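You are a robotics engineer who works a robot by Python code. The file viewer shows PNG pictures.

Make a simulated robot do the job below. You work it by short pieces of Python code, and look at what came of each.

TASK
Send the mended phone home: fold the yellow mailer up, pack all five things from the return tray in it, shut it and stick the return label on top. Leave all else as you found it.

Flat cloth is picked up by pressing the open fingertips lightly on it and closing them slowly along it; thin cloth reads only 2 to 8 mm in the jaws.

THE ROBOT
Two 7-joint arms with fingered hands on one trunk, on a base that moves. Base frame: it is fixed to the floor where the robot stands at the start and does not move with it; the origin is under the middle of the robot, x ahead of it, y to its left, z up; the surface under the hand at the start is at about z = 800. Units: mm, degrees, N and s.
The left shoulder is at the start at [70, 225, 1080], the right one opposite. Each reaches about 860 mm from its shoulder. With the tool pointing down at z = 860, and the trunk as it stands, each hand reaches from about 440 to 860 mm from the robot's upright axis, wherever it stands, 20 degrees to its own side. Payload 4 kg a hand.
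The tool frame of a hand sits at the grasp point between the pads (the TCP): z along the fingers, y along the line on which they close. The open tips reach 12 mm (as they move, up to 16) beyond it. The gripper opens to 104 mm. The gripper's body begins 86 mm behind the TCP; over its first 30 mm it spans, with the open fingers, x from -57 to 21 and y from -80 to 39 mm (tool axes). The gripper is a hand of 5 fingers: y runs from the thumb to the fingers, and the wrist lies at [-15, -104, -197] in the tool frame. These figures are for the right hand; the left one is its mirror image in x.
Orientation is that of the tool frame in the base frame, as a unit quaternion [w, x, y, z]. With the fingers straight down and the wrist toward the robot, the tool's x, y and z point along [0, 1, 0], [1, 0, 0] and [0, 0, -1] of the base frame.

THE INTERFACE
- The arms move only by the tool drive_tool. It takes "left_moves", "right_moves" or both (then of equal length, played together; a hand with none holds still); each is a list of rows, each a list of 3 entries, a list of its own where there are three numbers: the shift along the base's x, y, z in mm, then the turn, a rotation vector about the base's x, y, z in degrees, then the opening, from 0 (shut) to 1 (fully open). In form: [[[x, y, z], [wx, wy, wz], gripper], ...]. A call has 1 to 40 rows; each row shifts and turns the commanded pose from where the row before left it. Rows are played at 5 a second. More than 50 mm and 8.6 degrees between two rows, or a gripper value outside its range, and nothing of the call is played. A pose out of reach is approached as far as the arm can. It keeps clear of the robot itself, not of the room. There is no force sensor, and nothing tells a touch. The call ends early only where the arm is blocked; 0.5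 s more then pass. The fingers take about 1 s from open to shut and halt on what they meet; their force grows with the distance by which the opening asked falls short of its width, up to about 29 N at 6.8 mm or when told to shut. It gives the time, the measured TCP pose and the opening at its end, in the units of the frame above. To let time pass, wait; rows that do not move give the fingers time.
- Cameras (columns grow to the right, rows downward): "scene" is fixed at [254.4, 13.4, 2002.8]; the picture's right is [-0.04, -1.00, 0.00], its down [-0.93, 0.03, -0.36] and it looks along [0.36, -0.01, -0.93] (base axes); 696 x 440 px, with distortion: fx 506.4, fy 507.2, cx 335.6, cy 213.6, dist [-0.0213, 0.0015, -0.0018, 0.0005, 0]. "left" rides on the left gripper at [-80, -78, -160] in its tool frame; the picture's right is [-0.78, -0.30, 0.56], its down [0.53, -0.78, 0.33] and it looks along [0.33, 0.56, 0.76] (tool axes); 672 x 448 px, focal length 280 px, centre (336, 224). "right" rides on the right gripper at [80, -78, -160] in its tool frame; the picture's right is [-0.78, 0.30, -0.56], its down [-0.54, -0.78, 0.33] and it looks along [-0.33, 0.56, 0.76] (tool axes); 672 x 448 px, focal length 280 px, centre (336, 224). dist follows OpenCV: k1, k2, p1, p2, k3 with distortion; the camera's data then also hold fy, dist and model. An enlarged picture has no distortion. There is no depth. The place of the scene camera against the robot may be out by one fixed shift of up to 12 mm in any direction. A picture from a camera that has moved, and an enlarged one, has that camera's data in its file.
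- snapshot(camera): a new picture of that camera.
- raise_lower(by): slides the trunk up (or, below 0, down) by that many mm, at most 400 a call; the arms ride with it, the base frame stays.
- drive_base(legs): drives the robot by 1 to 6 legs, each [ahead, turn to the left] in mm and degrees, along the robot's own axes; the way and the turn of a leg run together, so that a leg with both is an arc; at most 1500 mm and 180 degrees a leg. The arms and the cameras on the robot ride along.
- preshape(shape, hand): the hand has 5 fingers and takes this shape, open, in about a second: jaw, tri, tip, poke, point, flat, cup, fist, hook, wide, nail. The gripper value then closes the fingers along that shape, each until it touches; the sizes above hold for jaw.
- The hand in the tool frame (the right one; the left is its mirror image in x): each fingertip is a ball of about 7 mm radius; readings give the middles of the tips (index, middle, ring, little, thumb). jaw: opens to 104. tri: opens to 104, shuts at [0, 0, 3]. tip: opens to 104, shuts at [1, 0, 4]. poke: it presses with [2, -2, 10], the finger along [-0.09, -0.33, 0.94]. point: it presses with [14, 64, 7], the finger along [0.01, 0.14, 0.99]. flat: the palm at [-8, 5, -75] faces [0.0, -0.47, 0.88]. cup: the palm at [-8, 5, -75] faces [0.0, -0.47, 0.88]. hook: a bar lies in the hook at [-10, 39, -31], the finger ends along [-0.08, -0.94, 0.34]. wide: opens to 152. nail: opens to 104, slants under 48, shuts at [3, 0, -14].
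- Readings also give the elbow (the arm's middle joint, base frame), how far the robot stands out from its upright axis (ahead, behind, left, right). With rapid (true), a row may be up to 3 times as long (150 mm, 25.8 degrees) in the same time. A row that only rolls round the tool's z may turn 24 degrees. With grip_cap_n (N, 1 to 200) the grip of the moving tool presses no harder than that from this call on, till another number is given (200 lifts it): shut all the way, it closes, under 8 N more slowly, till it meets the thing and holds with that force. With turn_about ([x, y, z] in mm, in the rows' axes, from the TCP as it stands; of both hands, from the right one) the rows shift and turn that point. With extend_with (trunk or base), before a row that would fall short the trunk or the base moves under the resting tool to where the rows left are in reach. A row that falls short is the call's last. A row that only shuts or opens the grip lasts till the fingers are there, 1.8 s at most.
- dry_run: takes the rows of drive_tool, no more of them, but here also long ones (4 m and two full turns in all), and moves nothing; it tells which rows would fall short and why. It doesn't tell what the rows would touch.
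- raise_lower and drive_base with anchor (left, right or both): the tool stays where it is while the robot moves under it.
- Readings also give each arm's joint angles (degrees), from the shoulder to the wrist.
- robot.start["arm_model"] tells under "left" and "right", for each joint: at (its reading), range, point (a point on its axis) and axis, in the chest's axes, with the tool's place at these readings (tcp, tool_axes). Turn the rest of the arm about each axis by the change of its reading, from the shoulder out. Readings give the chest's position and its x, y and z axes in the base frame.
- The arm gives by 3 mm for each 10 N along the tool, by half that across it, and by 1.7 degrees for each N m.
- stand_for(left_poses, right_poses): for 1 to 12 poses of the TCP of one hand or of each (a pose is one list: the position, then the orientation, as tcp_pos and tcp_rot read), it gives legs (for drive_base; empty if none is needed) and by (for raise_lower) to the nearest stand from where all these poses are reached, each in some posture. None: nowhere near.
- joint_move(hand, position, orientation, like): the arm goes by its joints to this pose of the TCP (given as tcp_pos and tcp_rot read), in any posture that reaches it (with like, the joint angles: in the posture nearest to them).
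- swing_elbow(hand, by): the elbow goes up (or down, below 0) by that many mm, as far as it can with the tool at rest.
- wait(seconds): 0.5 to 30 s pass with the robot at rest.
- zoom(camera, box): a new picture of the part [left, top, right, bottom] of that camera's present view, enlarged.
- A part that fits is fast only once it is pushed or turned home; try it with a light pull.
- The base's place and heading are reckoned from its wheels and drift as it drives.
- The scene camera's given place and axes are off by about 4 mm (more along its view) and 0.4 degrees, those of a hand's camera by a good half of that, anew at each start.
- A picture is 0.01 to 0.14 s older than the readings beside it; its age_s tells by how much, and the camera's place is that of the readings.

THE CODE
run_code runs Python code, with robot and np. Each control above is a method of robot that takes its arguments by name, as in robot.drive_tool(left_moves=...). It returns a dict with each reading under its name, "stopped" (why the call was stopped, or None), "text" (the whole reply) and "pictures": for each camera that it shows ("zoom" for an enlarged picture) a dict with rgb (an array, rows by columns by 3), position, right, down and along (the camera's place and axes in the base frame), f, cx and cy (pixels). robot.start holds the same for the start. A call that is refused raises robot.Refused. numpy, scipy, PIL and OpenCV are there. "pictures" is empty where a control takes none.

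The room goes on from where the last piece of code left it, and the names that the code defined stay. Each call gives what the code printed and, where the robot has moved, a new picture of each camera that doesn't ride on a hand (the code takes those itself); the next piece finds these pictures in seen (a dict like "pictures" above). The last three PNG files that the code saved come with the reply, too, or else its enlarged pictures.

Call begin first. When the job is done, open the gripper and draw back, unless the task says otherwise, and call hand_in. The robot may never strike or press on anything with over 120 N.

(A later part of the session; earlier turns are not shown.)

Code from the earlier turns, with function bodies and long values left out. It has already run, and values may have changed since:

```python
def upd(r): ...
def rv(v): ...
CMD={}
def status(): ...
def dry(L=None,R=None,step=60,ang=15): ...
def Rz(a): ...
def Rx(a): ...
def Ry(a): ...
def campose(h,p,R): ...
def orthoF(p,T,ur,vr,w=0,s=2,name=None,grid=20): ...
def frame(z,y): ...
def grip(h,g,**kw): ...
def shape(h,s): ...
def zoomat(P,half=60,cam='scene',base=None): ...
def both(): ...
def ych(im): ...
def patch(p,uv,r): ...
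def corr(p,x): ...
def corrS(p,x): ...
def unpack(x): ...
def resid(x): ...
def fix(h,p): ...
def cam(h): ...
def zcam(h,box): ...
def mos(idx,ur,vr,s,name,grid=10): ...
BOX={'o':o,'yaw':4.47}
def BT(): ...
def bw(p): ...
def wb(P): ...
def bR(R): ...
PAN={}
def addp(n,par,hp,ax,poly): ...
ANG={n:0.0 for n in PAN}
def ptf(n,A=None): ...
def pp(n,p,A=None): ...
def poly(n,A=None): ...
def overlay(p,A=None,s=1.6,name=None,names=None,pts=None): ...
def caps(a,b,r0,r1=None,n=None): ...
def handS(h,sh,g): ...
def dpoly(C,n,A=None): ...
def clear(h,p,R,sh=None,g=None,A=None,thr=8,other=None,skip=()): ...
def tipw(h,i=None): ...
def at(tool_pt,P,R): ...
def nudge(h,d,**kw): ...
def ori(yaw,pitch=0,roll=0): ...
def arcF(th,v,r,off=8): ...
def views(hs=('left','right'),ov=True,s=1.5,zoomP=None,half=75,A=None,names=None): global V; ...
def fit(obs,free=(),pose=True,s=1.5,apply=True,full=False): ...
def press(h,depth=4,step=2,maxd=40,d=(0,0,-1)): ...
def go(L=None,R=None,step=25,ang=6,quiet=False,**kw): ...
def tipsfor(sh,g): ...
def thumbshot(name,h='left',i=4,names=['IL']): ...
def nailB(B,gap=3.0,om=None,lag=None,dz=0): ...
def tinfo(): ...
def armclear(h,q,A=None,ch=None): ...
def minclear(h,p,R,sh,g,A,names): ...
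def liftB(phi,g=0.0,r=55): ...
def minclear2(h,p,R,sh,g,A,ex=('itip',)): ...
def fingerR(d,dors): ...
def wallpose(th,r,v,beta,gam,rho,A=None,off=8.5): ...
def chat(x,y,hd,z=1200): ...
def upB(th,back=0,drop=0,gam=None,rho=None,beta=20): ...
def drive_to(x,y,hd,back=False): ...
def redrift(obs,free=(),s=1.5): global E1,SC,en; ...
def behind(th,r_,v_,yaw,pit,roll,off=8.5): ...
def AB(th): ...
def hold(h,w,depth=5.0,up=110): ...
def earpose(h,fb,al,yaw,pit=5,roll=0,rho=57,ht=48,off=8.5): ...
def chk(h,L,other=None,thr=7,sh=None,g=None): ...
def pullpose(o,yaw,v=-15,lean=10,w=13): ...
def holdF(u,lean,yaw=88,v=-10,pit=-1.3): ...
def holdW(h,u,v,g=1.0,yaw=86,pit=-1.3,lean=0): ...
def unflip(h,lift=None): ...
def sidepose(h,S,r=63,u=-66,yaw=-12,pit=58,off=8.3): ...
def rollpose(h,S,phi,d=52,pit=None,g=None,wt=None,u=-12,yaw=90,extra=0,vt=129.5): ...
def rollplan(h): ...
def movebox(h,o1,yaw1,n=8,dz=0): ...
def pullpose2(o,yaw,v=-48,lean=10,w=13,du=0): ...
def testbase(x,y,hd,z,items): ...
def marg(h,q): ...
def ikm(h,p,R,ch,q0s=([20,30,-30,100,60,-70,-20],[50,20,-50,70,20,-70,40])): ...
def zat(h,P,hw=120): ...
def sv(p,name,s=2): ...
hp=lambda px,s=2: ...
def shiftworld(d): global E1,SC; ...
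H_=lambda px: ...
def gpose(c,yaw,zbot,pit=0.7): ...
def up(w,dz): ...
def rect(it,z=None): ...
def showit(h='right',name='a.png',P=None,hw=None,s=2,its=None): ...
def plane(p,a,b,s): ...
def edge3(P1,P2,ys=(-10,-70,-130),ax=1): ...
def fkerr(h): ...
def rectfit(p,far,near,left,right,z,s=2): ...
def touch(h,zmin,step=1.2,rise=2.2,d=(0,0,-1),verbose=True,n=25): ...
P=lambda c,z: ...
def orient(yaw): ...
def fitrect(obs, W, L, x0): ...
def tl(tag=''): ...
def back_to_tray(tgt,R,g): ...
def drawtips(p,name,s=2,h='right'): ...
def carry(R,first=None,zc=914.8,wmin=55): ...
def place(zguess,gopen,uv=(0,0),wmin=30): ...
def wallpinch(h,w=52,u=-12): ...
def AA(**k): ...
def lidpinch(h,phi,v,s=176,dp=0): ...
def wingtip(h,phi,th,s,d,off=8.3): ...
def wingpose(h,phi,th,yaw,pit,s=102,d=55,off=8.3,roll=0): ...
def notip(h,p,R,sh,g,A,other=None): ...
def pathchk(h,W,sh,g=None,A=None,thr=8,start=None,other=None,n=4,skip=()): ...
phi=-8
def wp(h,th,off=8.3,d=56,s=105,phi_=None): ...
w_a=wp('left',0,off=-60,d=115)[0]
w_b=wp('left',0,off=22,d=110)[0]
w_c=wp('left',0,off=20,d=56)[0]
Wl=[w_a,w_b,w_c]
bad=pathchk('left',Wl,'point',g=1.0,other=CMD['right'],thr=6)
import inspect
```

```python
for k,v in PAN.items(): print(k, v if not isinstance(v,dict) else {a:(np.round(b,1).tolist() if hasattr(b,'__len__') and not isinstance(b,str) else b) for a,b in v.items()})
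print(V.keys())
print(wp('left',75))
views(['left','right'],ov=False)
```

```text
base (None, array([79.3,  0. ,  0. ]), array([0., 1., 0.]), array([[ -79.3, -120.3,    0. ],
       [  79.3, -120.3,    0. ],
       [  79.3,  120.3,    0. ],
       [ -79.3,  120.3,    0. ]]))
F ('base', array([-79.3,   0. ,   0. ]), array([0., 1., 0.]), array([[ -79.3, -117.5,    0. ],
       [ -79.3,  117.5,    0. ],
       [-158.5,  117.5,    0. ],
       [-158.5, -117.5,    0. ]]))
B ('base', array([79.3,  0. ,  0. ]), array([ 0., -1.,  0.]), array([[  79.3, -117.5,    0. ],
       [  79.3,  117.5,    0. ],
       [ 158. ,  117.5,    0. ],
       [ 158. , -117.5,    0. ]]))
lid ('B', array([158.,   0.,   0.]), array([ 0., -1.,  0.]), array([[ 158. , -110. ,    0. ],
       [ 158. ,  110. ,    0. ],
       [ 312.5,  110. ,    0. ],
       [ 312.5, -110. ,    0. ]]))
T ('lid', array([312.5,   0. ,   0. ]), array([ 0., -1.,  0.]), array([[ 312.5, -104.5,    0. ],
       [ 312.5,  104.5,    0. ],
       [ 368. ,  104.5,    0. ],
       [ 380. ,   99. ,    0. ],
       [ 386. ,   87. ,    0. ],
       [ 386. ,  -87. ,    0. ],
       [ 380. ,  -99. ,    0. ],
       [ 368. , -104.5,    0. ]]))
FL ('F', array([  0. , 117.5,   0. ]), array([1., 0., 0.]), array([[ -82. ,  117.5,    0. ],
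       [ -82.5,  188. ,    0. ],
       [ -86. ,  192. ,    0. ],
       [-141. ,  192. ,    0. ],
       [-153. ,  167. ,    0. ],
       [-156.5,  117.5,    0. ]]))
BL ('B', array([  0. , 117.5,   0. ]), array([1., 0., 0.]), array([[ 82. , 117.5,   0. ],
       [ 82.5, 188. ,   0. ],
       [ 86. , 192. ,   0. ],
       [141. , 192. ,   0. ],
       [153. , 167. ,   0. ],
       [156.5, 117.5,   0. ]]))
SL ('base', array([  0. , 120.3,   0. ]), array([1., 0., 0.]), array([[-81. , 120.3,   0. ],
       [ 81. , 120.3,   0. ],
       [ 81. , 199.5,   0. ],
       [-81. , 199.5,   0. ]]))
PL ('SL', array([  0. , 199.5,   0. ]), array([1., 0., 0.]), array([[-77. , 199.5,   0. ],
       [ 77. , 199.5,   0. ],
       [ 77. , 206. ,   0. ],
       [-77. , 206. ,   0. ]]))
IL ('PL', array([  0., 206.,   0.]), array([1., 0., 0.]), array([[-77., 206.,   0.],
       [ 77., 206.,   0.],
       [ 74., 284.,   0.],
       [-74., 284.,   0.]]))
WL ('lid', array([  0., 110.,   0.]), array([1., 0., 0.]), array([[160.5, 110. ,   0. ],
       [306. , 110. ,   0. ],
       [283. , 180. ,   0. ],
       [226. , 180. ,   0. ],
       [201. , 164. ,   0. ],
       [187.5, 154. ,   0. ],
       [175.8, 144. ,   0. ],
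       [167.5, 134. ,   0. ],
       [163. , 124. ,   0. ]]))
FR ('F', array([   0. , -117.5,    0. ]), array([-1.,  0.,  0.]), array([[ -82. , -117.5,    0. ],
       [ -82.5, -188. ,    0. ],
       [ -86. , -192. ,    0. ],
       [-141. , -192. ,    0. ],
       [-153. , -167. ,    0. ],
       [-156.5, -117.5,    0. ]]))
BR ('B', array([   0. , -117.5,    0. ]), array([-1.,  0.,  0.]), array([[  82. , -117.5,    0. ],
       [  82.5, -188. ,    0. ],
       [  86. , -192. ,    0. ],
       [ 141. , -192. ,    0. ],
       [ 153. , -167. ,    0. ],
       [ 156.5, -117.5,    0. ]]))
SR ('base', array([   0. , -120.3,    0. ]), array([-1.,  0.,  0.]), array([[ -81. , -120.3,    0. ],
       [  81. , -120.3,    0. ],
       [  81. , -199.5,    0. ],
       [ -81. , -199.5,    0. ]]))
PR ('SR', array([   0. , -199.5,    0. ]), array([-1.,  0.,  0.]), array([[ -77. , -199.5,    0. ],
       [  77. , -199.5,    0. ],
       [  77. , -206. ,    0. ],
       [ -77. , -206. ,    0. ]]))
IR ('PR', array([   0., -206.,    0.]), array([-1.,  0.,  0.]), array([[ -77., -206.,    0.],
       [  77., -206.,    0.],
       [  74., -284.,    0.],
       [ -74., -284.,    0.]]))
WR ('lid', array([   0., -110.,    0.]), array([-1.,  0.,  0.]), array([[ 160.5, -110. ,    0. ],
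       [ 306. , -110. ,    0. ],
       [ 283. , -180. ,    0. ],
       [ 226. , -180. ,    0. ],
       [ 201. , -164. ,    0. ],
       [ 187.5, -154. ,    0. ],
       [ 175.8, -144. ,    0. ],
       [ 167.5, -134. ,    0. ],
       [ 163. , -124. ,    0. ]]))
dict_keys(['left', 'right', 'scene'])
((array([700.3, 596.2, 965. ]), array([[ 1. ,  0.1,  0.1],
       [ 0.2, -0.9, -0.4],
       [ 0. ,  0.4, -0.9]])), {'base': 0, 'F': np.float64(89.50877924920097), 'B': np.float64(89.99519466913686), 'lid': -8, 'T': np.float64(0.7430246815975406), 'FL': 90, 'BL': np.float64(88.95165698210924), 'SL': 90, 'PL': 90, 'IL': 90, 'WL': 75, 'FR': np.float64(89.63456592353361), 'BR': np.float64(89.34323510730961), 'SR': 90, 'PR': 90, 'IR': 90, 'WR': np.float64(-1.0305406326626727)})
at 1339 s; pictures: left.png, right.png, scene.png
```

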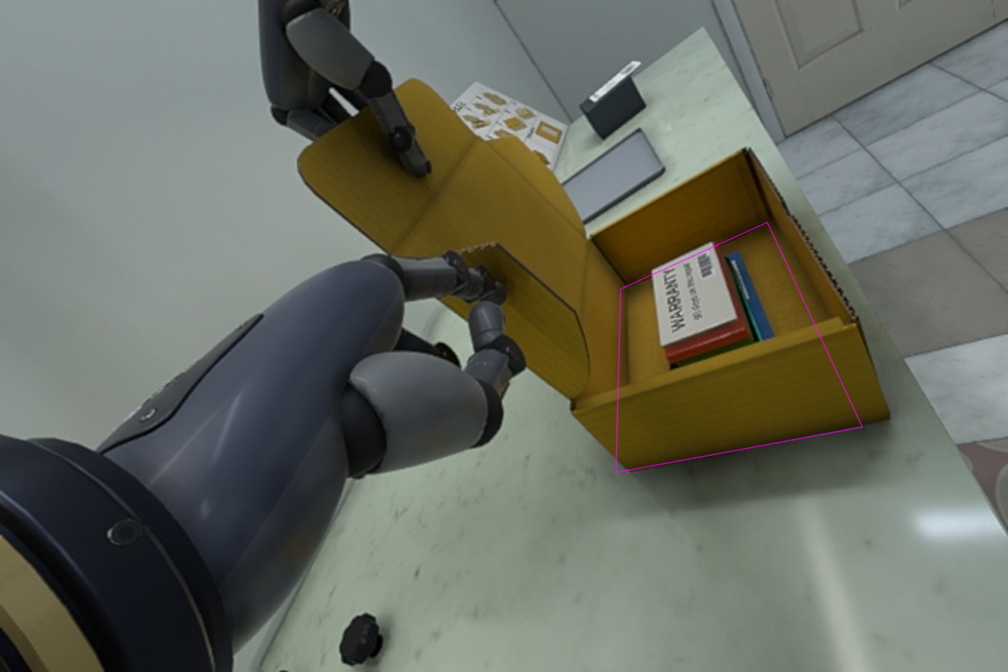

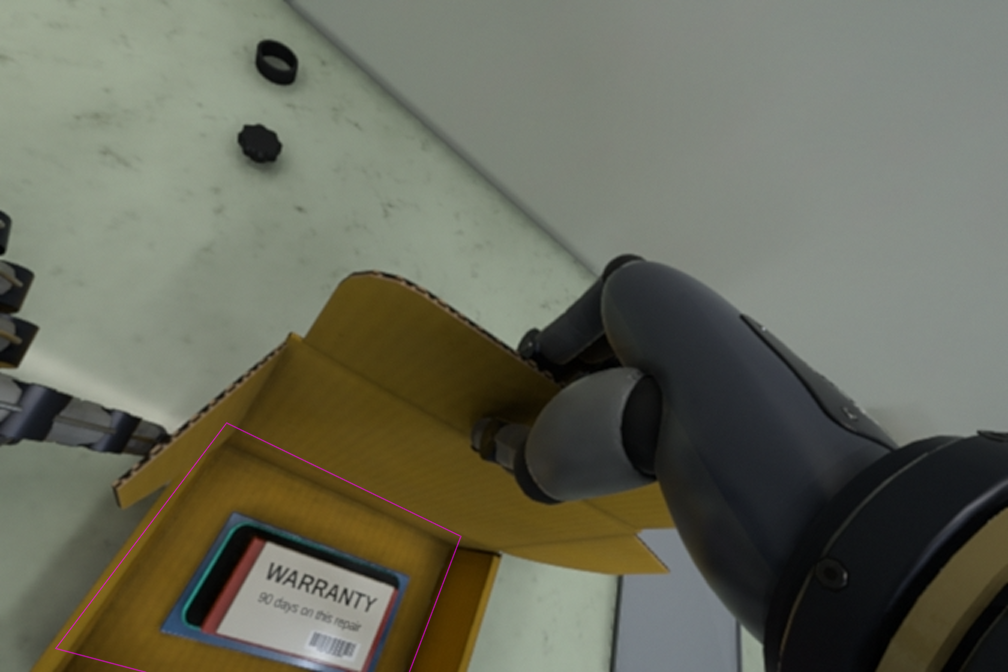

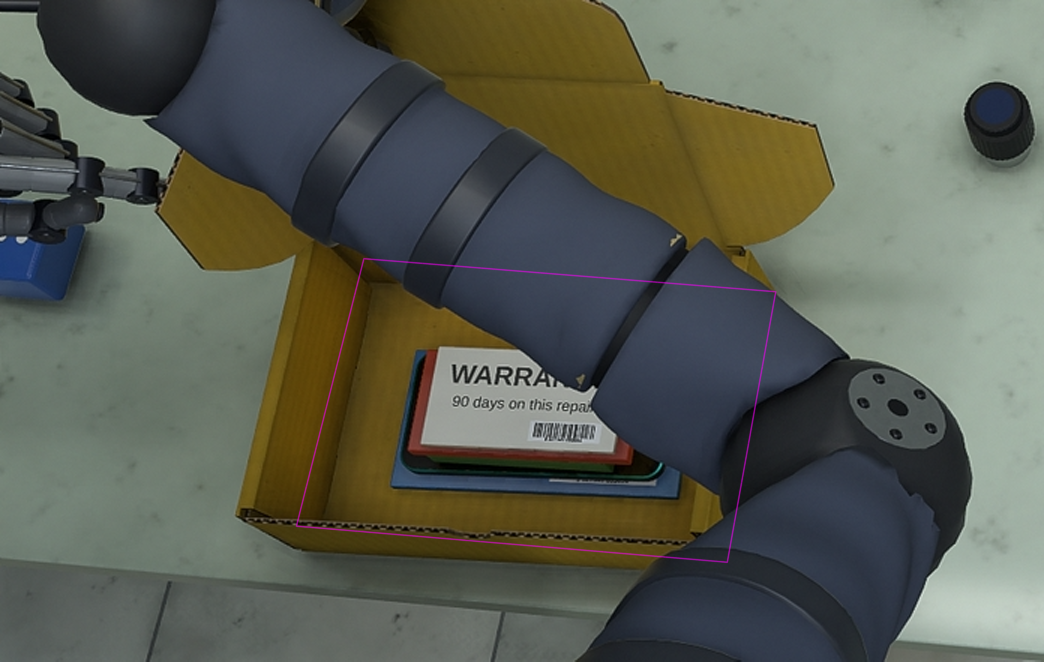

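```python
obs=[(V['scene'],'F',(-158.5,117.5),(243,512)),(V['scene'],'SL',(-81,120.3),(298,549)),(V['scene'],'B',(158,-117.5),(742,247)),
(V['scene'],'WR',(283,-180),(817,125)),(V['scene'],'WR',(226,-180),(833,185)),(V['scene'],'lid',(312.5,-110),(661,83)),
(V['scene'],'WL',(283,180),(158,212)),(V['scene'],'WL',(226,180),(201,268)),
(V['left'],'SL',(-81,120.3),(889,417)),(V['left'],'SL',(81,120.3),(623,468)),(V['left'],'F',(-158.5,-117.5),(748,150)),(V['left'],'F',(-158.5,117.5),(857,320)),
(V['left'],'WL',(283,180),(497,243)),(V['left'],'WL',(226,180),(575,310)),
(V['right'],'WL',(283,180),(115,488)),(V['right'],'WL',(226,180),(121,507)),(V['right'],'lid',(312.5,110),(293,334))]
B0=dict(BOX);A0=dict(ANG)
try:
    fit(obs,free=('lid','WL','WR'))
except Exception as e:
    print('err',e)
    obs=[( [k for k in V if V[k] is o[0]][0],)+o[1:] for o in obs]
    fit(obs,free=('lid','WL','WR'))
print(BOX,ANG)
views(['left','right'])
```

```text
box [627.4 411.  802.8] -6.19 shift [-8.9 -1.6  1.2] {'lid': np.float64(-10.0), 'WL': np.float64(75.6), 'WR': np.float64(-2.7)} res [1.3, 0.2, 3.2, 1.1, 0.8, 1.8, 3.1, 0.5, 1.4, 2.5, 3.6, 4.6, 1.7, 0.5, 1.1, 1.4, 0.8]
{'o': array([627.4, 411. , 802.8]), 'yaw': np.float64(-6.186573402648603)} {'base': 0, 'F': np.float64(89.50877924920097), 'B': np.float64(89.99519466913686), 'lid': np.float64(-10.01502865726294), 'T': np.float64(0.7430246815975406), 'FL': 90, 'BL': np.float64(88.95165698210924), 'SL': 90, 'PL': 90, 'IL': 90, 'WL': np.float64(75.59597285722346), 'FR': np.float64(89.63456592353361), 'BR': np.float64(89.34323510730961), 'SR': 90, 'PR': 90, 'IR': 90, 'WR': np.float64(-2.687729950765205)}
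at 1339 s; pictures: left.png, right.png, scene.png
```

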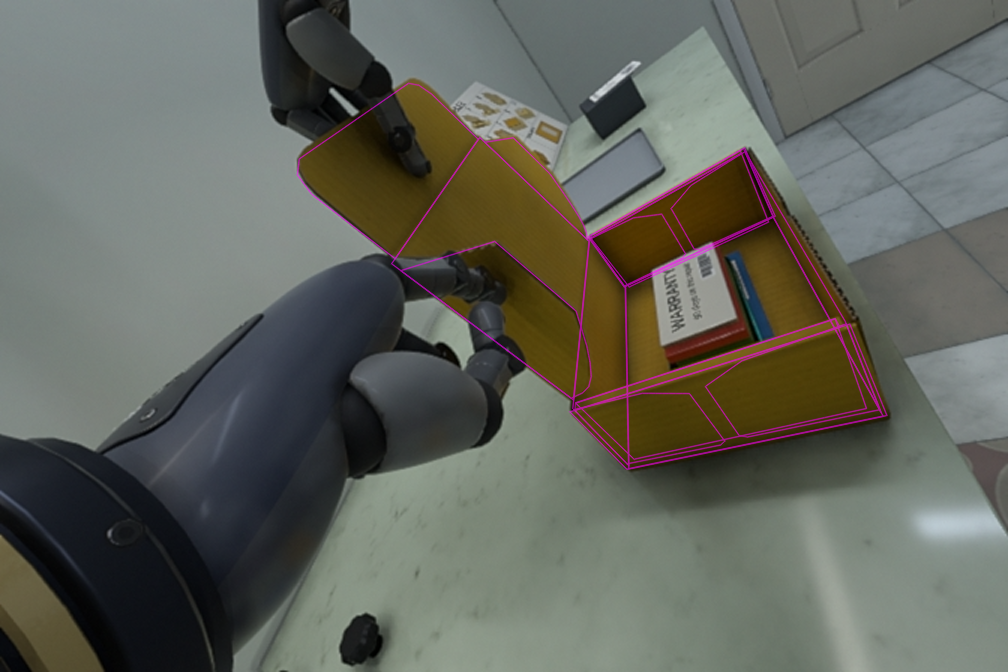

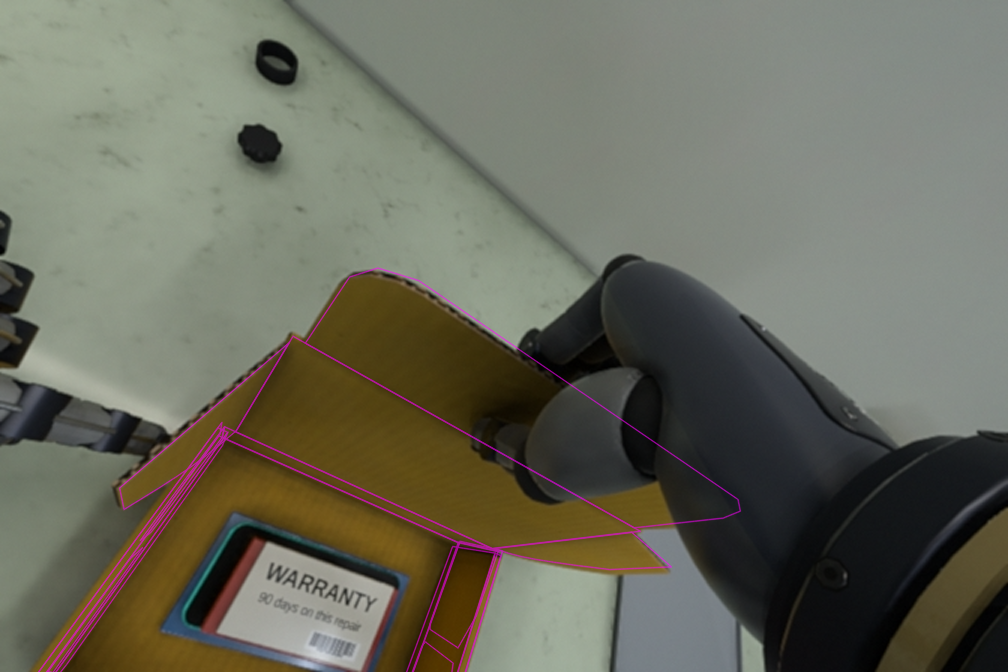

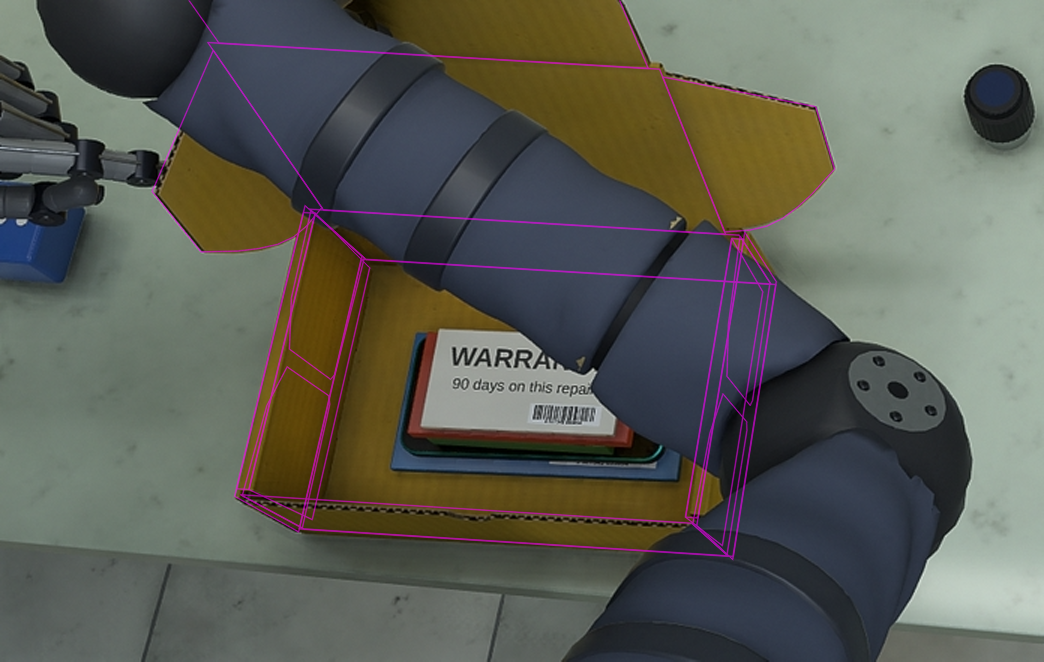

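```python
phi=-10; ANG['lid']=-10
for th in [76,85,95,110,120,133,138]:
    (p,R),A=wp('left',th)
    print(th,np.round(p,1),clear('left',p,R,'point',0,A,thr=6,other=CMD['right'] if False else None))
W=[wp('left',th)[0] for th in [80,87,95,103,110]]
print(dry(W,None))
print(CMD['left'][0], CMD['right'][0])
```

```text
76 [690.8 594.5 966.2] ['WL:idist 4', 'WL:itip 1']
85 [685.3 586.3 966.1] ['WL:idist 4', 'WL:itip 0']
95 [680.9 576.4 965.8] ['WL:idist 4', 'WL:itip 0']
110 [677.8 561.2 964.8] ['WL:idist 5', 'WL:itip 0']
120 [677.9 551.  963.7] ['WL:idist 5', 'WL:itip 0']
133 [680.5 538.5 962. ] ['WL:idist 5', 'WL:itip -0']
138 [682.6 534.2 961.3] ['WL:idist 4', 'WL:itip -0']
5 every row is in reach
left fingertips at the last pose, as now bent (base frame): [[681.0, 503.0, 994.0], [676.0, 594.0, 1010.0], [690.0, 604.0, 1013.0], [701.0, 610.0, 1018.0], [665.0, 541.0, 1002.0]]
{'stopped': None, 'text': 'every row is in reach\nleft fingertips at the last pose, as now bent (base frame): [[681.0, 503.0, 994.0], [676.0, 594.0, 1010.0], [690.0, 604.0, 1013.0], [701.0, 610.0, 1018.0], [665.0, 541.0, 1002.0]]', 'every row is in reach': '', 'left fingertips at the last pose, as now bent (base frame)': [[681.0, 503.0, 994.0], [676.0, 594.0, 1010.0], [690.0, 604.0, 1013.0], [701.0, 610.0, 1018.0], [665.0, 541.0, 1002.0]], 'pictures': {}}
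[700.3 596.2 965. ] [ 741.9  419.2 1054.8]
at 1339 s; pictures: scene
```

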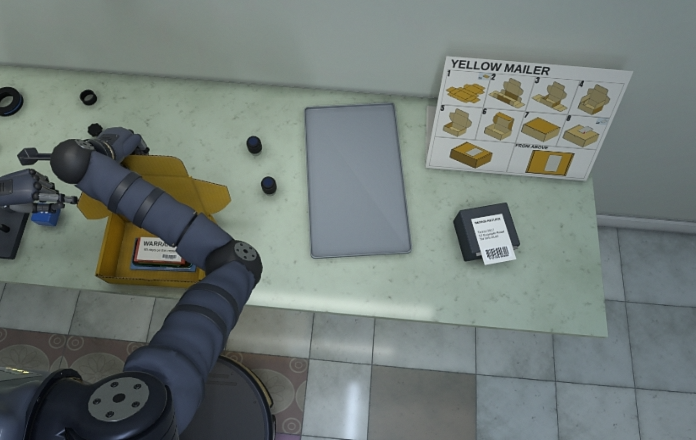

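```python
W=[wp('left',th,d=d)[0] for th,d in [(80,48),(87,50),(95,52),(103,54),(110,55)]]
go(L=W,step=6,ang=3)
ANG['WL']=110
status()
views(['left','right'])
```

```text
left p [677.7 559.3 963.6] err [-1.1 -2.1 -1. ] rot err [-0.2  0.1 -0.2] w 0.0 point q [  3.4  26.6 -11.6  95.4  85.9 -58.9 -70. ] elb [ 341.6  834.1 1086.5]
right p [ 745.2  418.8 1057.7] err [ 3.3 -0.4  2.9] rot err [-0.3  0.1  0.6] w 0.1 jaw q [ 48.   11.8 -59.1  95.5  17.7 -93.   59.1] elb [ 480.7  170.8 1173. ]
t 1341.0 stopped None base [195.1, 481.6, -6.0] chest [194.4, 479.8, 1383.0]
left p [677.7 559.3 963.6] err [-1.1 -2.1 -1. ] rot err [-0.2  0.1 -0.2] w 0.0 point q [  3.4  26.6 -11.6  95.4  85.9 -58.9 -70. ] elb [ 341.6  834.1 1086.5]
right p [ 745.2  418.8 1057.7] err [ 3.3 -0.4  2.9] rot err [-0.3  0.1  0.6] w 0.1 jaw q [ 48.   11.8 -59.1  95.5  17.7 -93.   59.1] elb [ 480.7  170.8 1173. ]
t 1341.0 stopped None base [195.1, 481.6, -6.0] chest [194.4, 479.8, 1383.0]
at 1341 s; pictures: scene, left.png, right.png, scene.png
```

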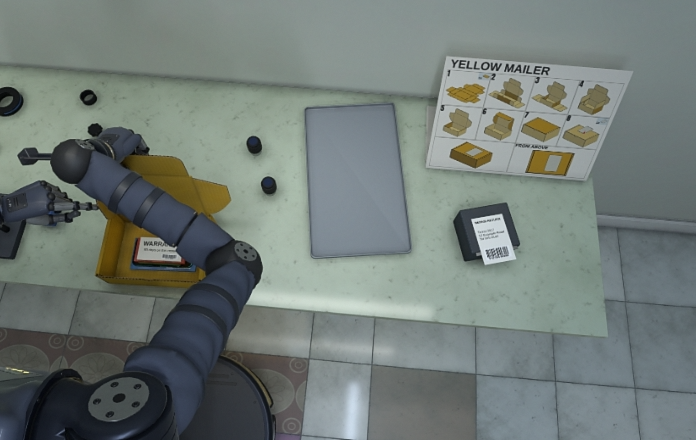

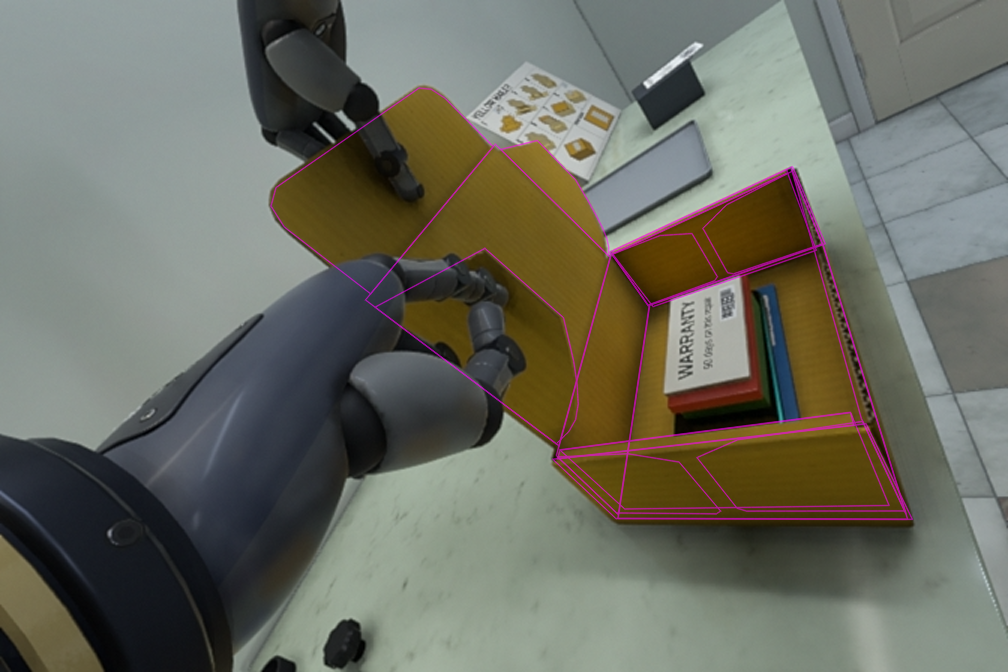

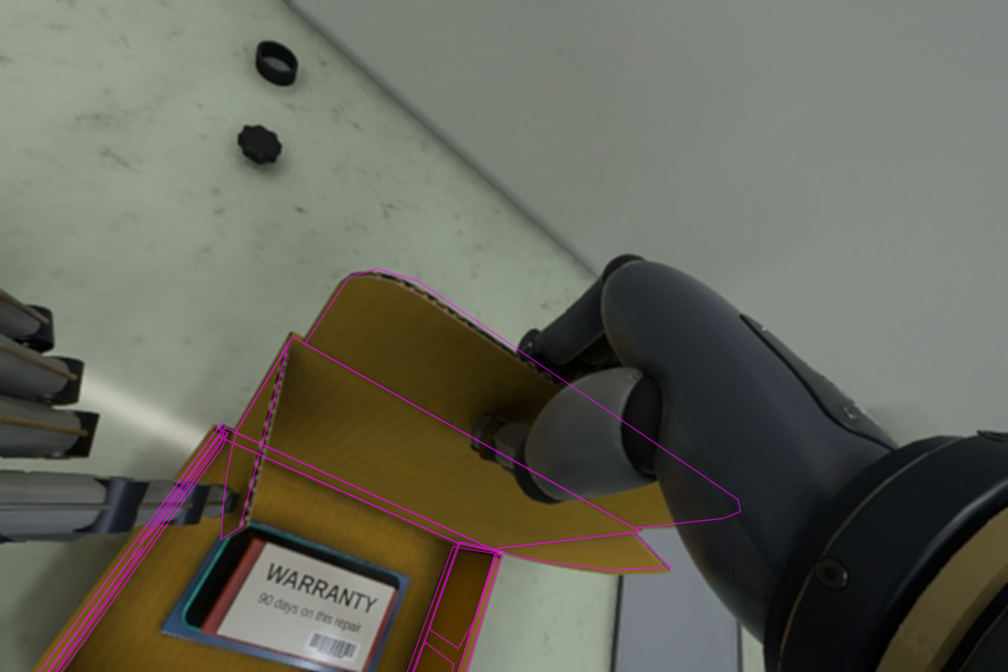

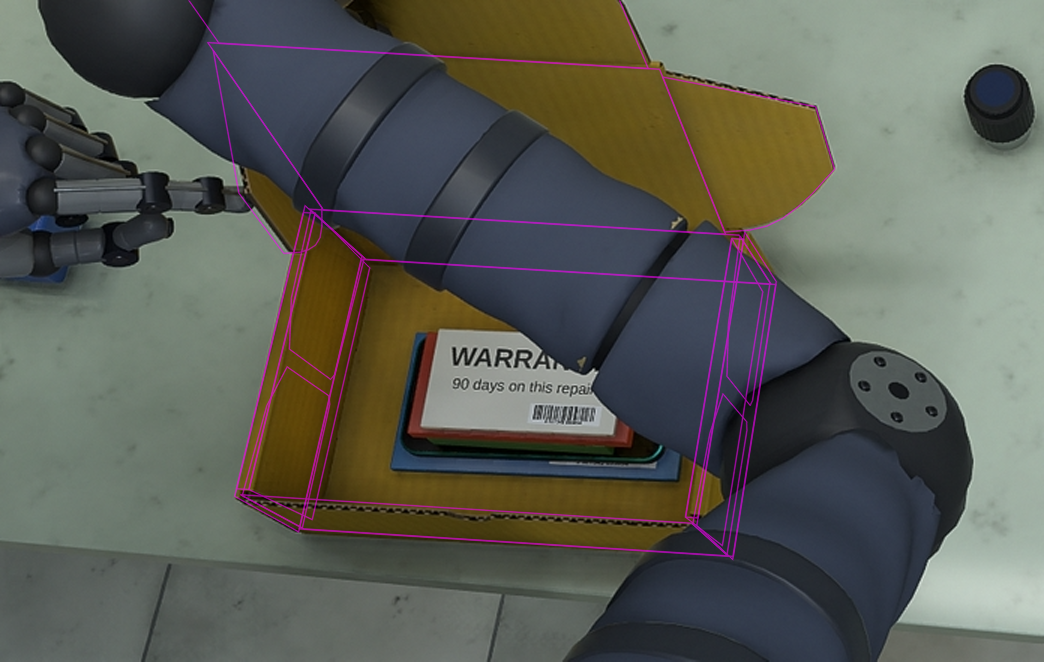

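```python
W=[wp('left',th,d=55)[0] for th in [116,122,128,134]]
go(L=W,step=6,ang=3)
ANG['WL']=134
views(['left','right'])
```

```text
left p [680.9 536.3 960.7] err [-0.7 -1.9 -1. ] rot err [-0.2  0.2 -0.1] w 95.8 point q [  2.1  23.6 -12.4  96.7  82.1 -53.9 -67.2] elb [ 331.7  819.3 1079.2]
right p [ 745.2  418.6 1057.6] err [ 3.3 -0.6  2.8] rot err [-0.3  0.1  0.6] w 0.1 jaw q [ 47.9  11.8 -59.1  95.5  17.7 -93.   59.2] elb [ 482.3  167.9 1170.9]
t 1342.4 stopped None base [195.1, 481.6, -6.0] chest [194.3, 479.7, 1383.0]
at 1342 s; pictures: scene, left.png, right.png, scene.png
```

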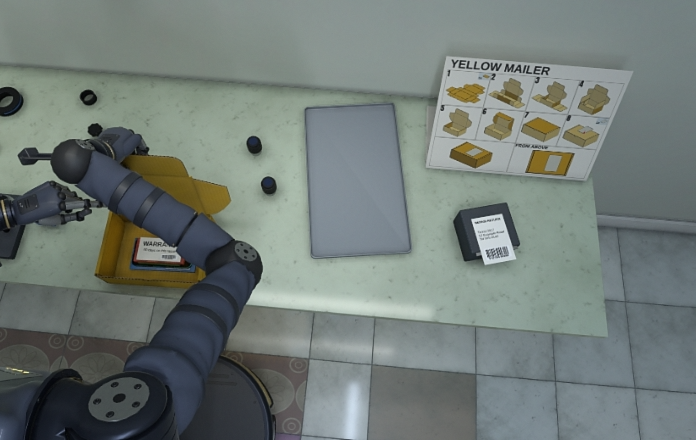

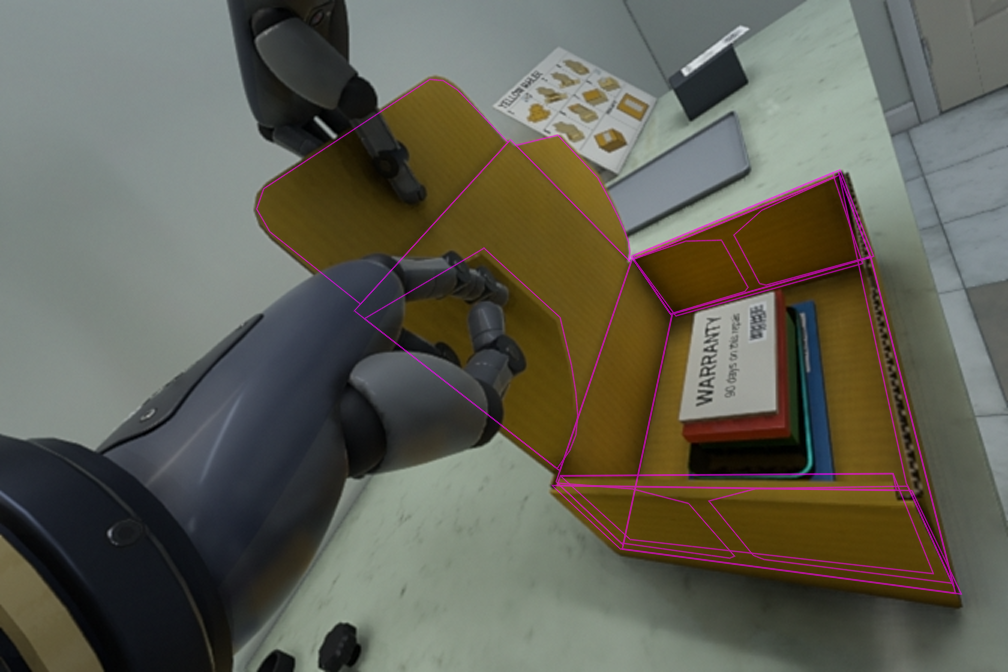

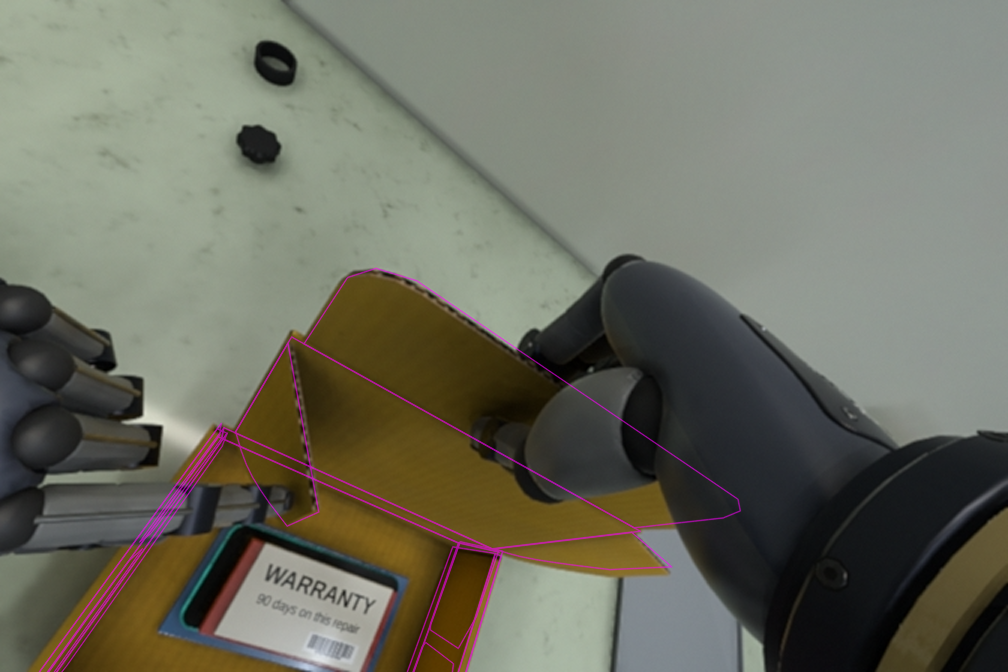

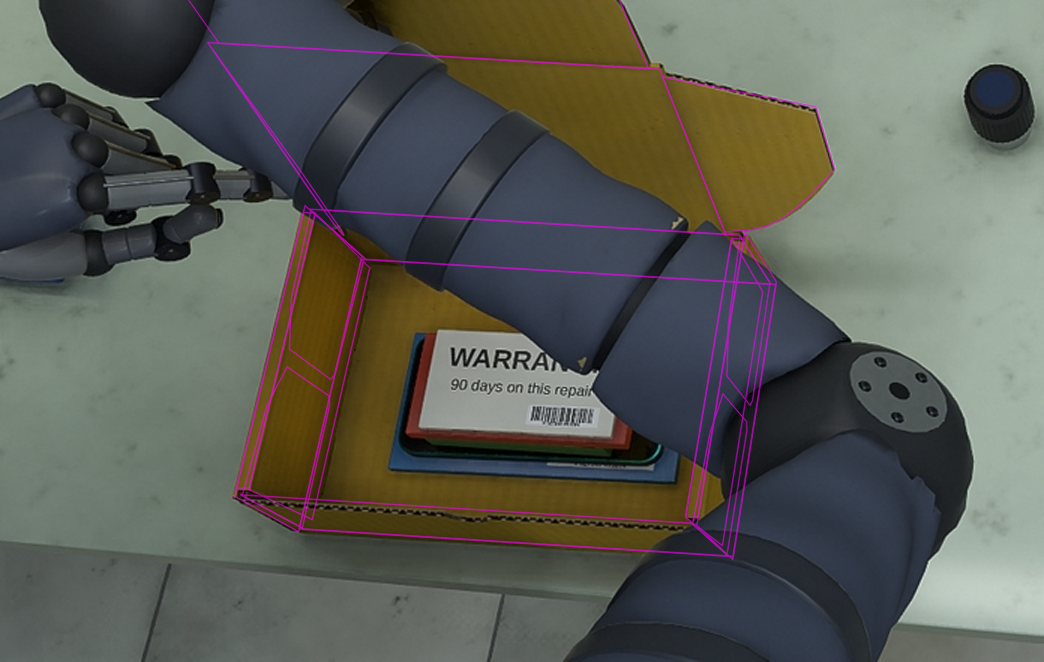

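```python
W=[wp('left',th,d=55)[0] for th in [125,115,105,95,85,72]]
go(L=W,step=8,ang=3)
upd(robot.wait(1.5))
ANG['WL']=90
views(['left','right'])
```

```text
left p [694.4 596.6 964.7] err [-0.2 -1.  -1.3] rot err [-0.1 -0.   0.2] w 95.8 point q [ 10.   30.2 -11.9  87.5  91.6 -68.4 -76.3] elb [ 373.   847.1 1104.2]
right p [ 744.3  418.8 1057.3] err [ 2.4 -0.4  2.5] rot err [-0.1 -0.2  0.3] w 0.1 jaw q [ 47.9  11.7 -59.1  95.5  17.5 -93.   59.5] elb [ 480.9  167.9 1172.7]
t 1345.3 stopped None base [195.1, 481.6, -6.0] chest [194.7, 479.9, 1383.0]
Traceback (most recent call last):
  File "code206", line 3, in <module>
    upd(robot.wait(1.5))
        ~~~~~~~~~~^^^^^
TypeError: Robot.__getattr__.<locals>.call() takes 0 positional arguments but 1 was given
at 1345 s; pictures: scene
```

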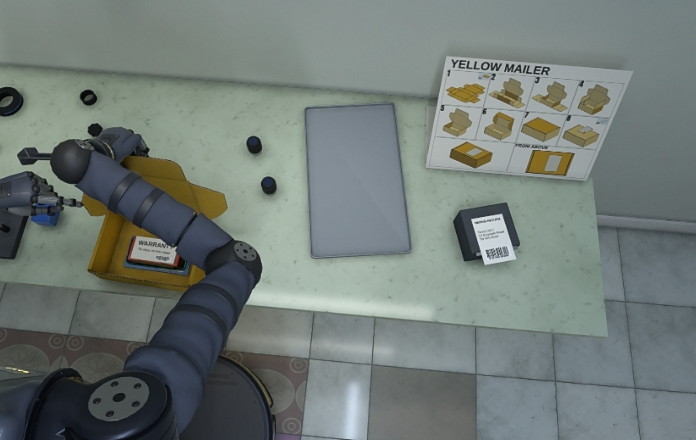

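```python
upd(robot.wait(seconds=1.5))
ANG['WL']=90
views(['left','right'])
```

```text
at 1347 s; pictures: scene, left.png, right.png, scene.png
```

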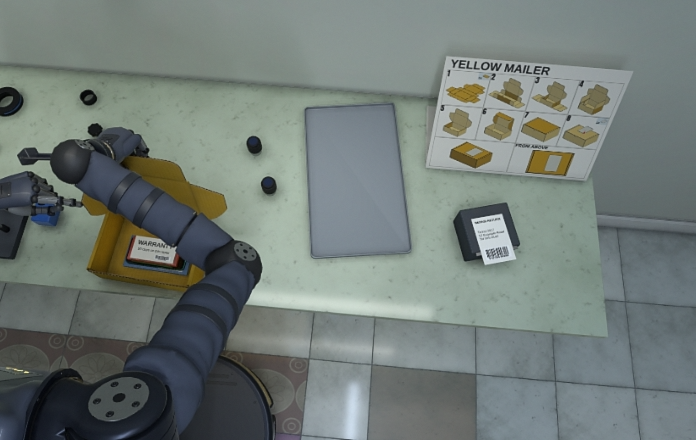

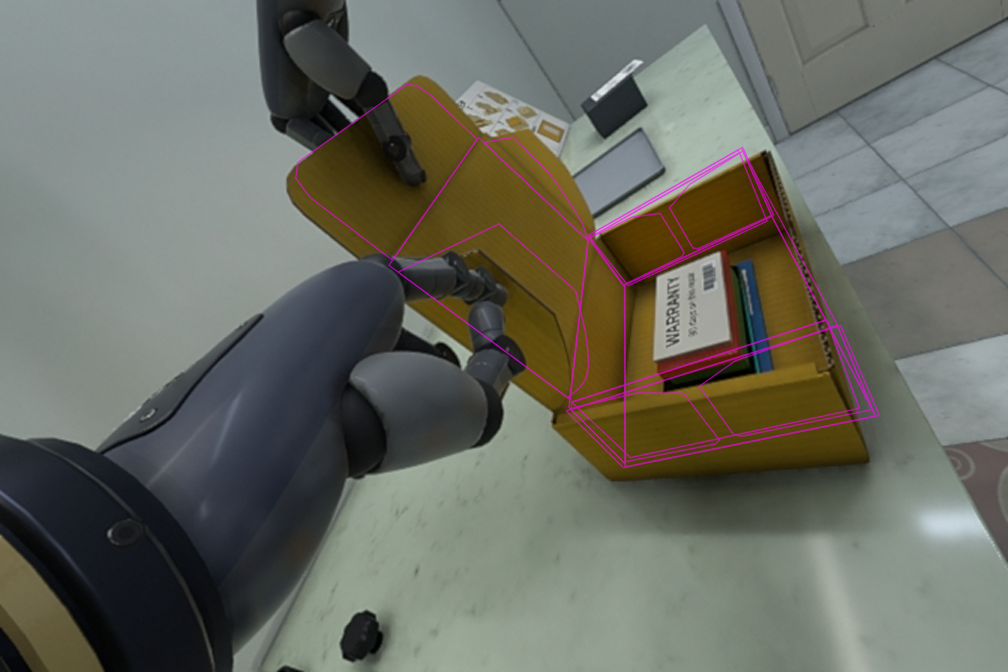

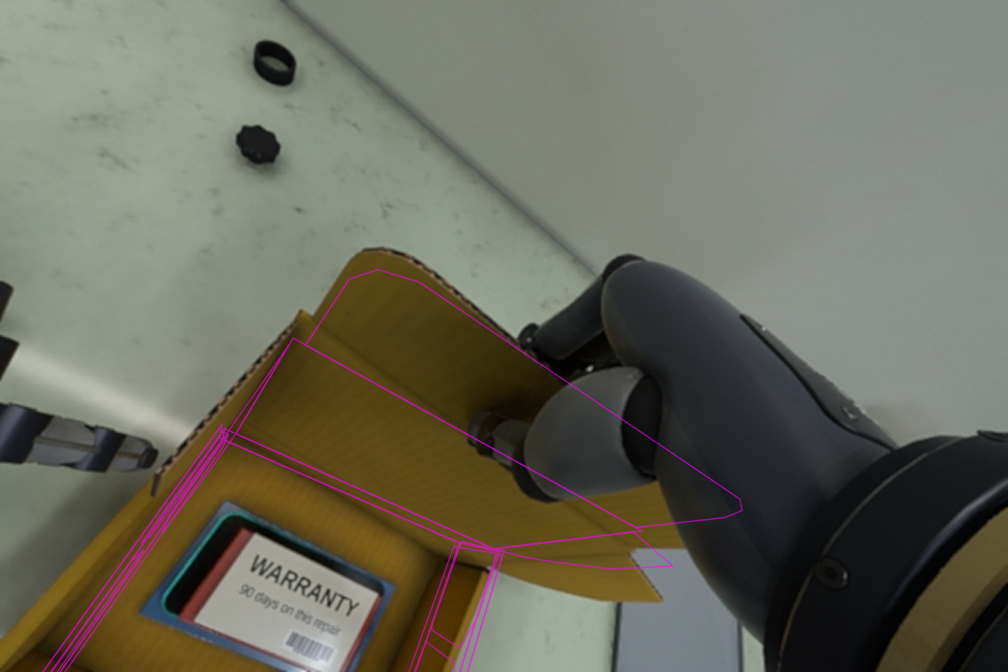

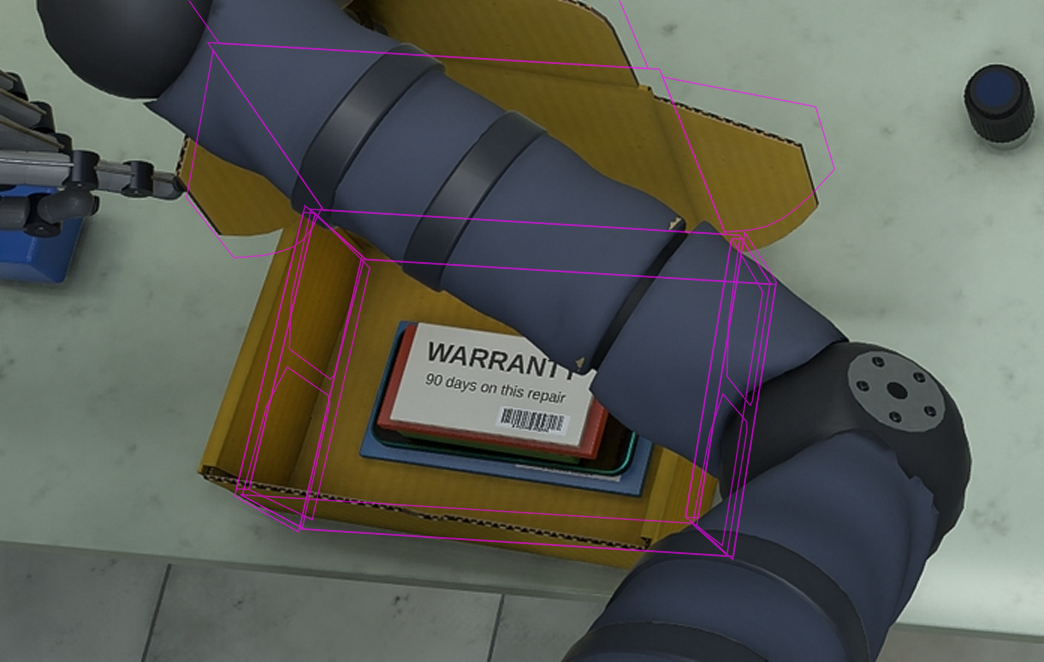

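```python
obs=[(V['scene'],'F',(-158.5,117.5),(206,472)),(V['scene'],'WR',(283,-180),(802,145)),(V['scene'],'WR',(226,-180),(817,203)),(V['scene'],'lid',(312.5,-110),(648,87)),
(V['scene'],'WL',(226,180),(219,234)),
(V['left'],'SL',(-81,120.3),(868,461)),(V['left'],'SL',(81,120.3),(612,480)),(V['left'],'F',(-158.5,-117.5),(769,153)),(V['left'],'F',(-158.5,117.5),(831,370)),
(V['left'],'WL',(283,180),(477,250)),(V['left'],'WL',(226,180),(555,313)),
(V['right'],'WL',(283,180),(157,480)),(V['right'],'WL',(226,180),(154,495)),(V['right'],'lid',(312.5,110),(302,312)),(V['right'],'WR',(283,-180),(660,601))]
fit(obs,free=('lid','WL','WR'))
print(BOX)
views(['left','right'])
```

```text
box [627.2 427.7 802.8] -12.67 shift [-0.3 16.6 -6.5] {'lid': np.float64(-11.0), 'WL': np.float64(91.0), 'WR': np.float64(-2.9)} res [3.9, 1.9, 2.3, 2.9, 1.9, 2.5, 2.5, 3.3, 2.9, 2.8, 1.5, 3.1, 0.7, 0.6, 4.1]
{'o': array([627.2, 427.7, 802.8]), 'yaw': np.float64(-12.667403852612594)}
at 1347 s; pictures: left.png, right.png, scene.png
```

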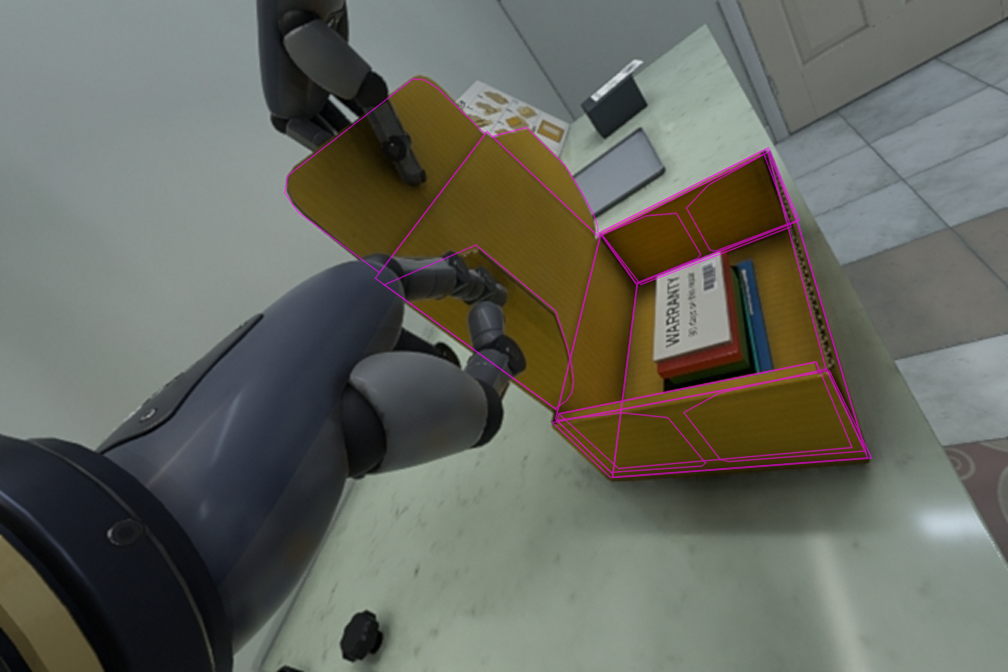

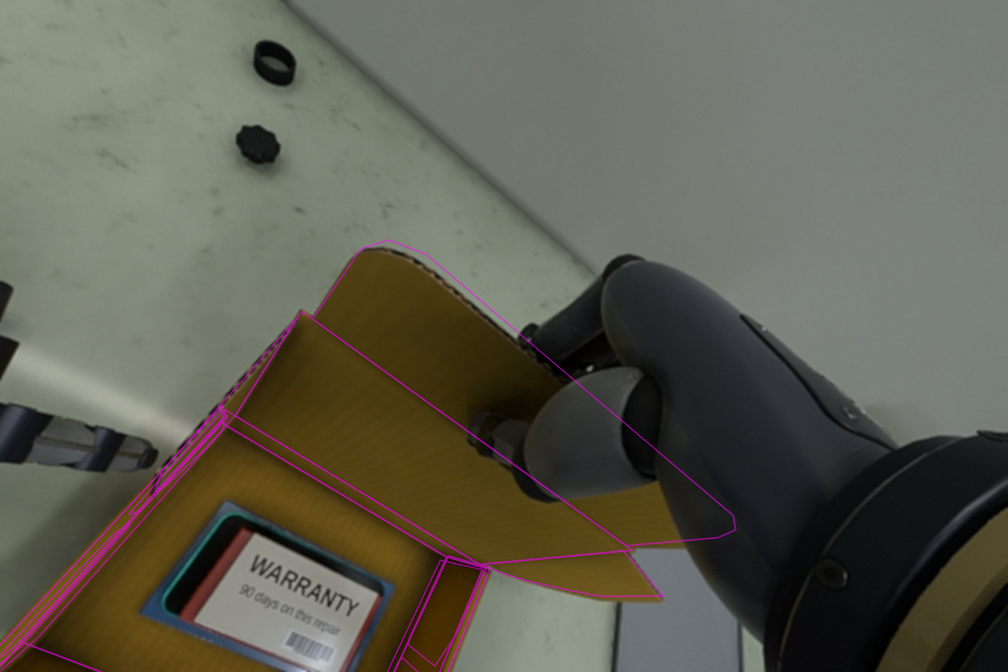

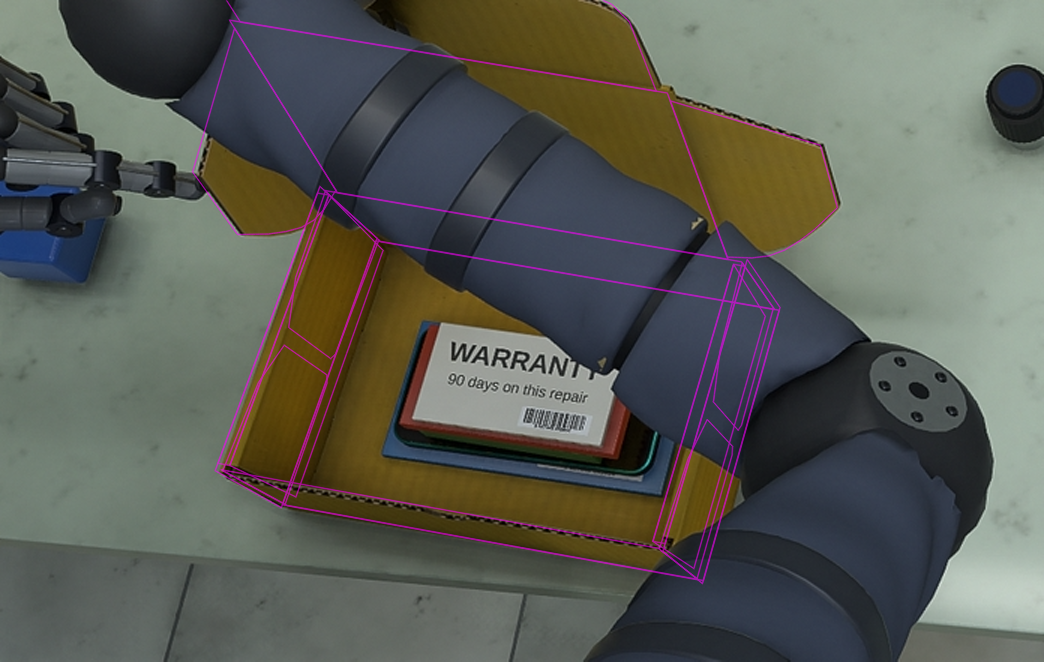

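```python
phi=-11
nudge('right',[0,0,-1.5])
p,R=CMD['left']
vL=Rz(BOX['yaw'])@np.array([0,1.,0])
go(L=[(p+vL*35,R)],step=8)
upd(robot.wait(seconds=1.0))
views(['left','right'])
```

```text
left p [694.4 596.4 964.9] err [-0.2 -1.2 -1.1] rot err [-0.1 -0.1  0.3] w 95.8 point q [ 10.   30.2 -11.9  87.6  91.6 -68.4 -76.3] elb [ 373.   847.1 1104.2]
right p [ 744.1  418.5 1057. ] err [ 2.2 -0.7  3.7] rot err [-0.3 -0.1  0.4] w 0.1 jaw q [ 47.9  11.7 -59.2  95.5  17.4 -93.   59.4] elb [ 480.1  171.1 1173.7]
t 1347.2 stopped None base [195.1, 481.6, -6.1] chest [194.4, 479.8, 1383.0]
left p [702.5 631.3 964.8] err [ 0.2 -0.4 -1.2] rot err [-0.2 -0.1  0.3] w 95.8 point q [ 10.8  32.3  -9.6  83.7  94.9 -71.4 -79.9] elb [ 377.5  861.5 1110.5]
right p [ 744.   418.5 1057. ] err [ 2.1 -0.7  3.7] rot err [-0.3 -0.1  0.4] w 0.1 jaw q [ 47.9  11.7 -59.2  95.4  17.5 -93.   59.4] elb [ 480.1  171.1 1173.7]
t 1348.6 stopped None base [195.1, 481.6, -6.1] chest [194.3, 480.1, 1383.0]
at 1350 s; pictures: scene, left.png, right.png, scene.png
```

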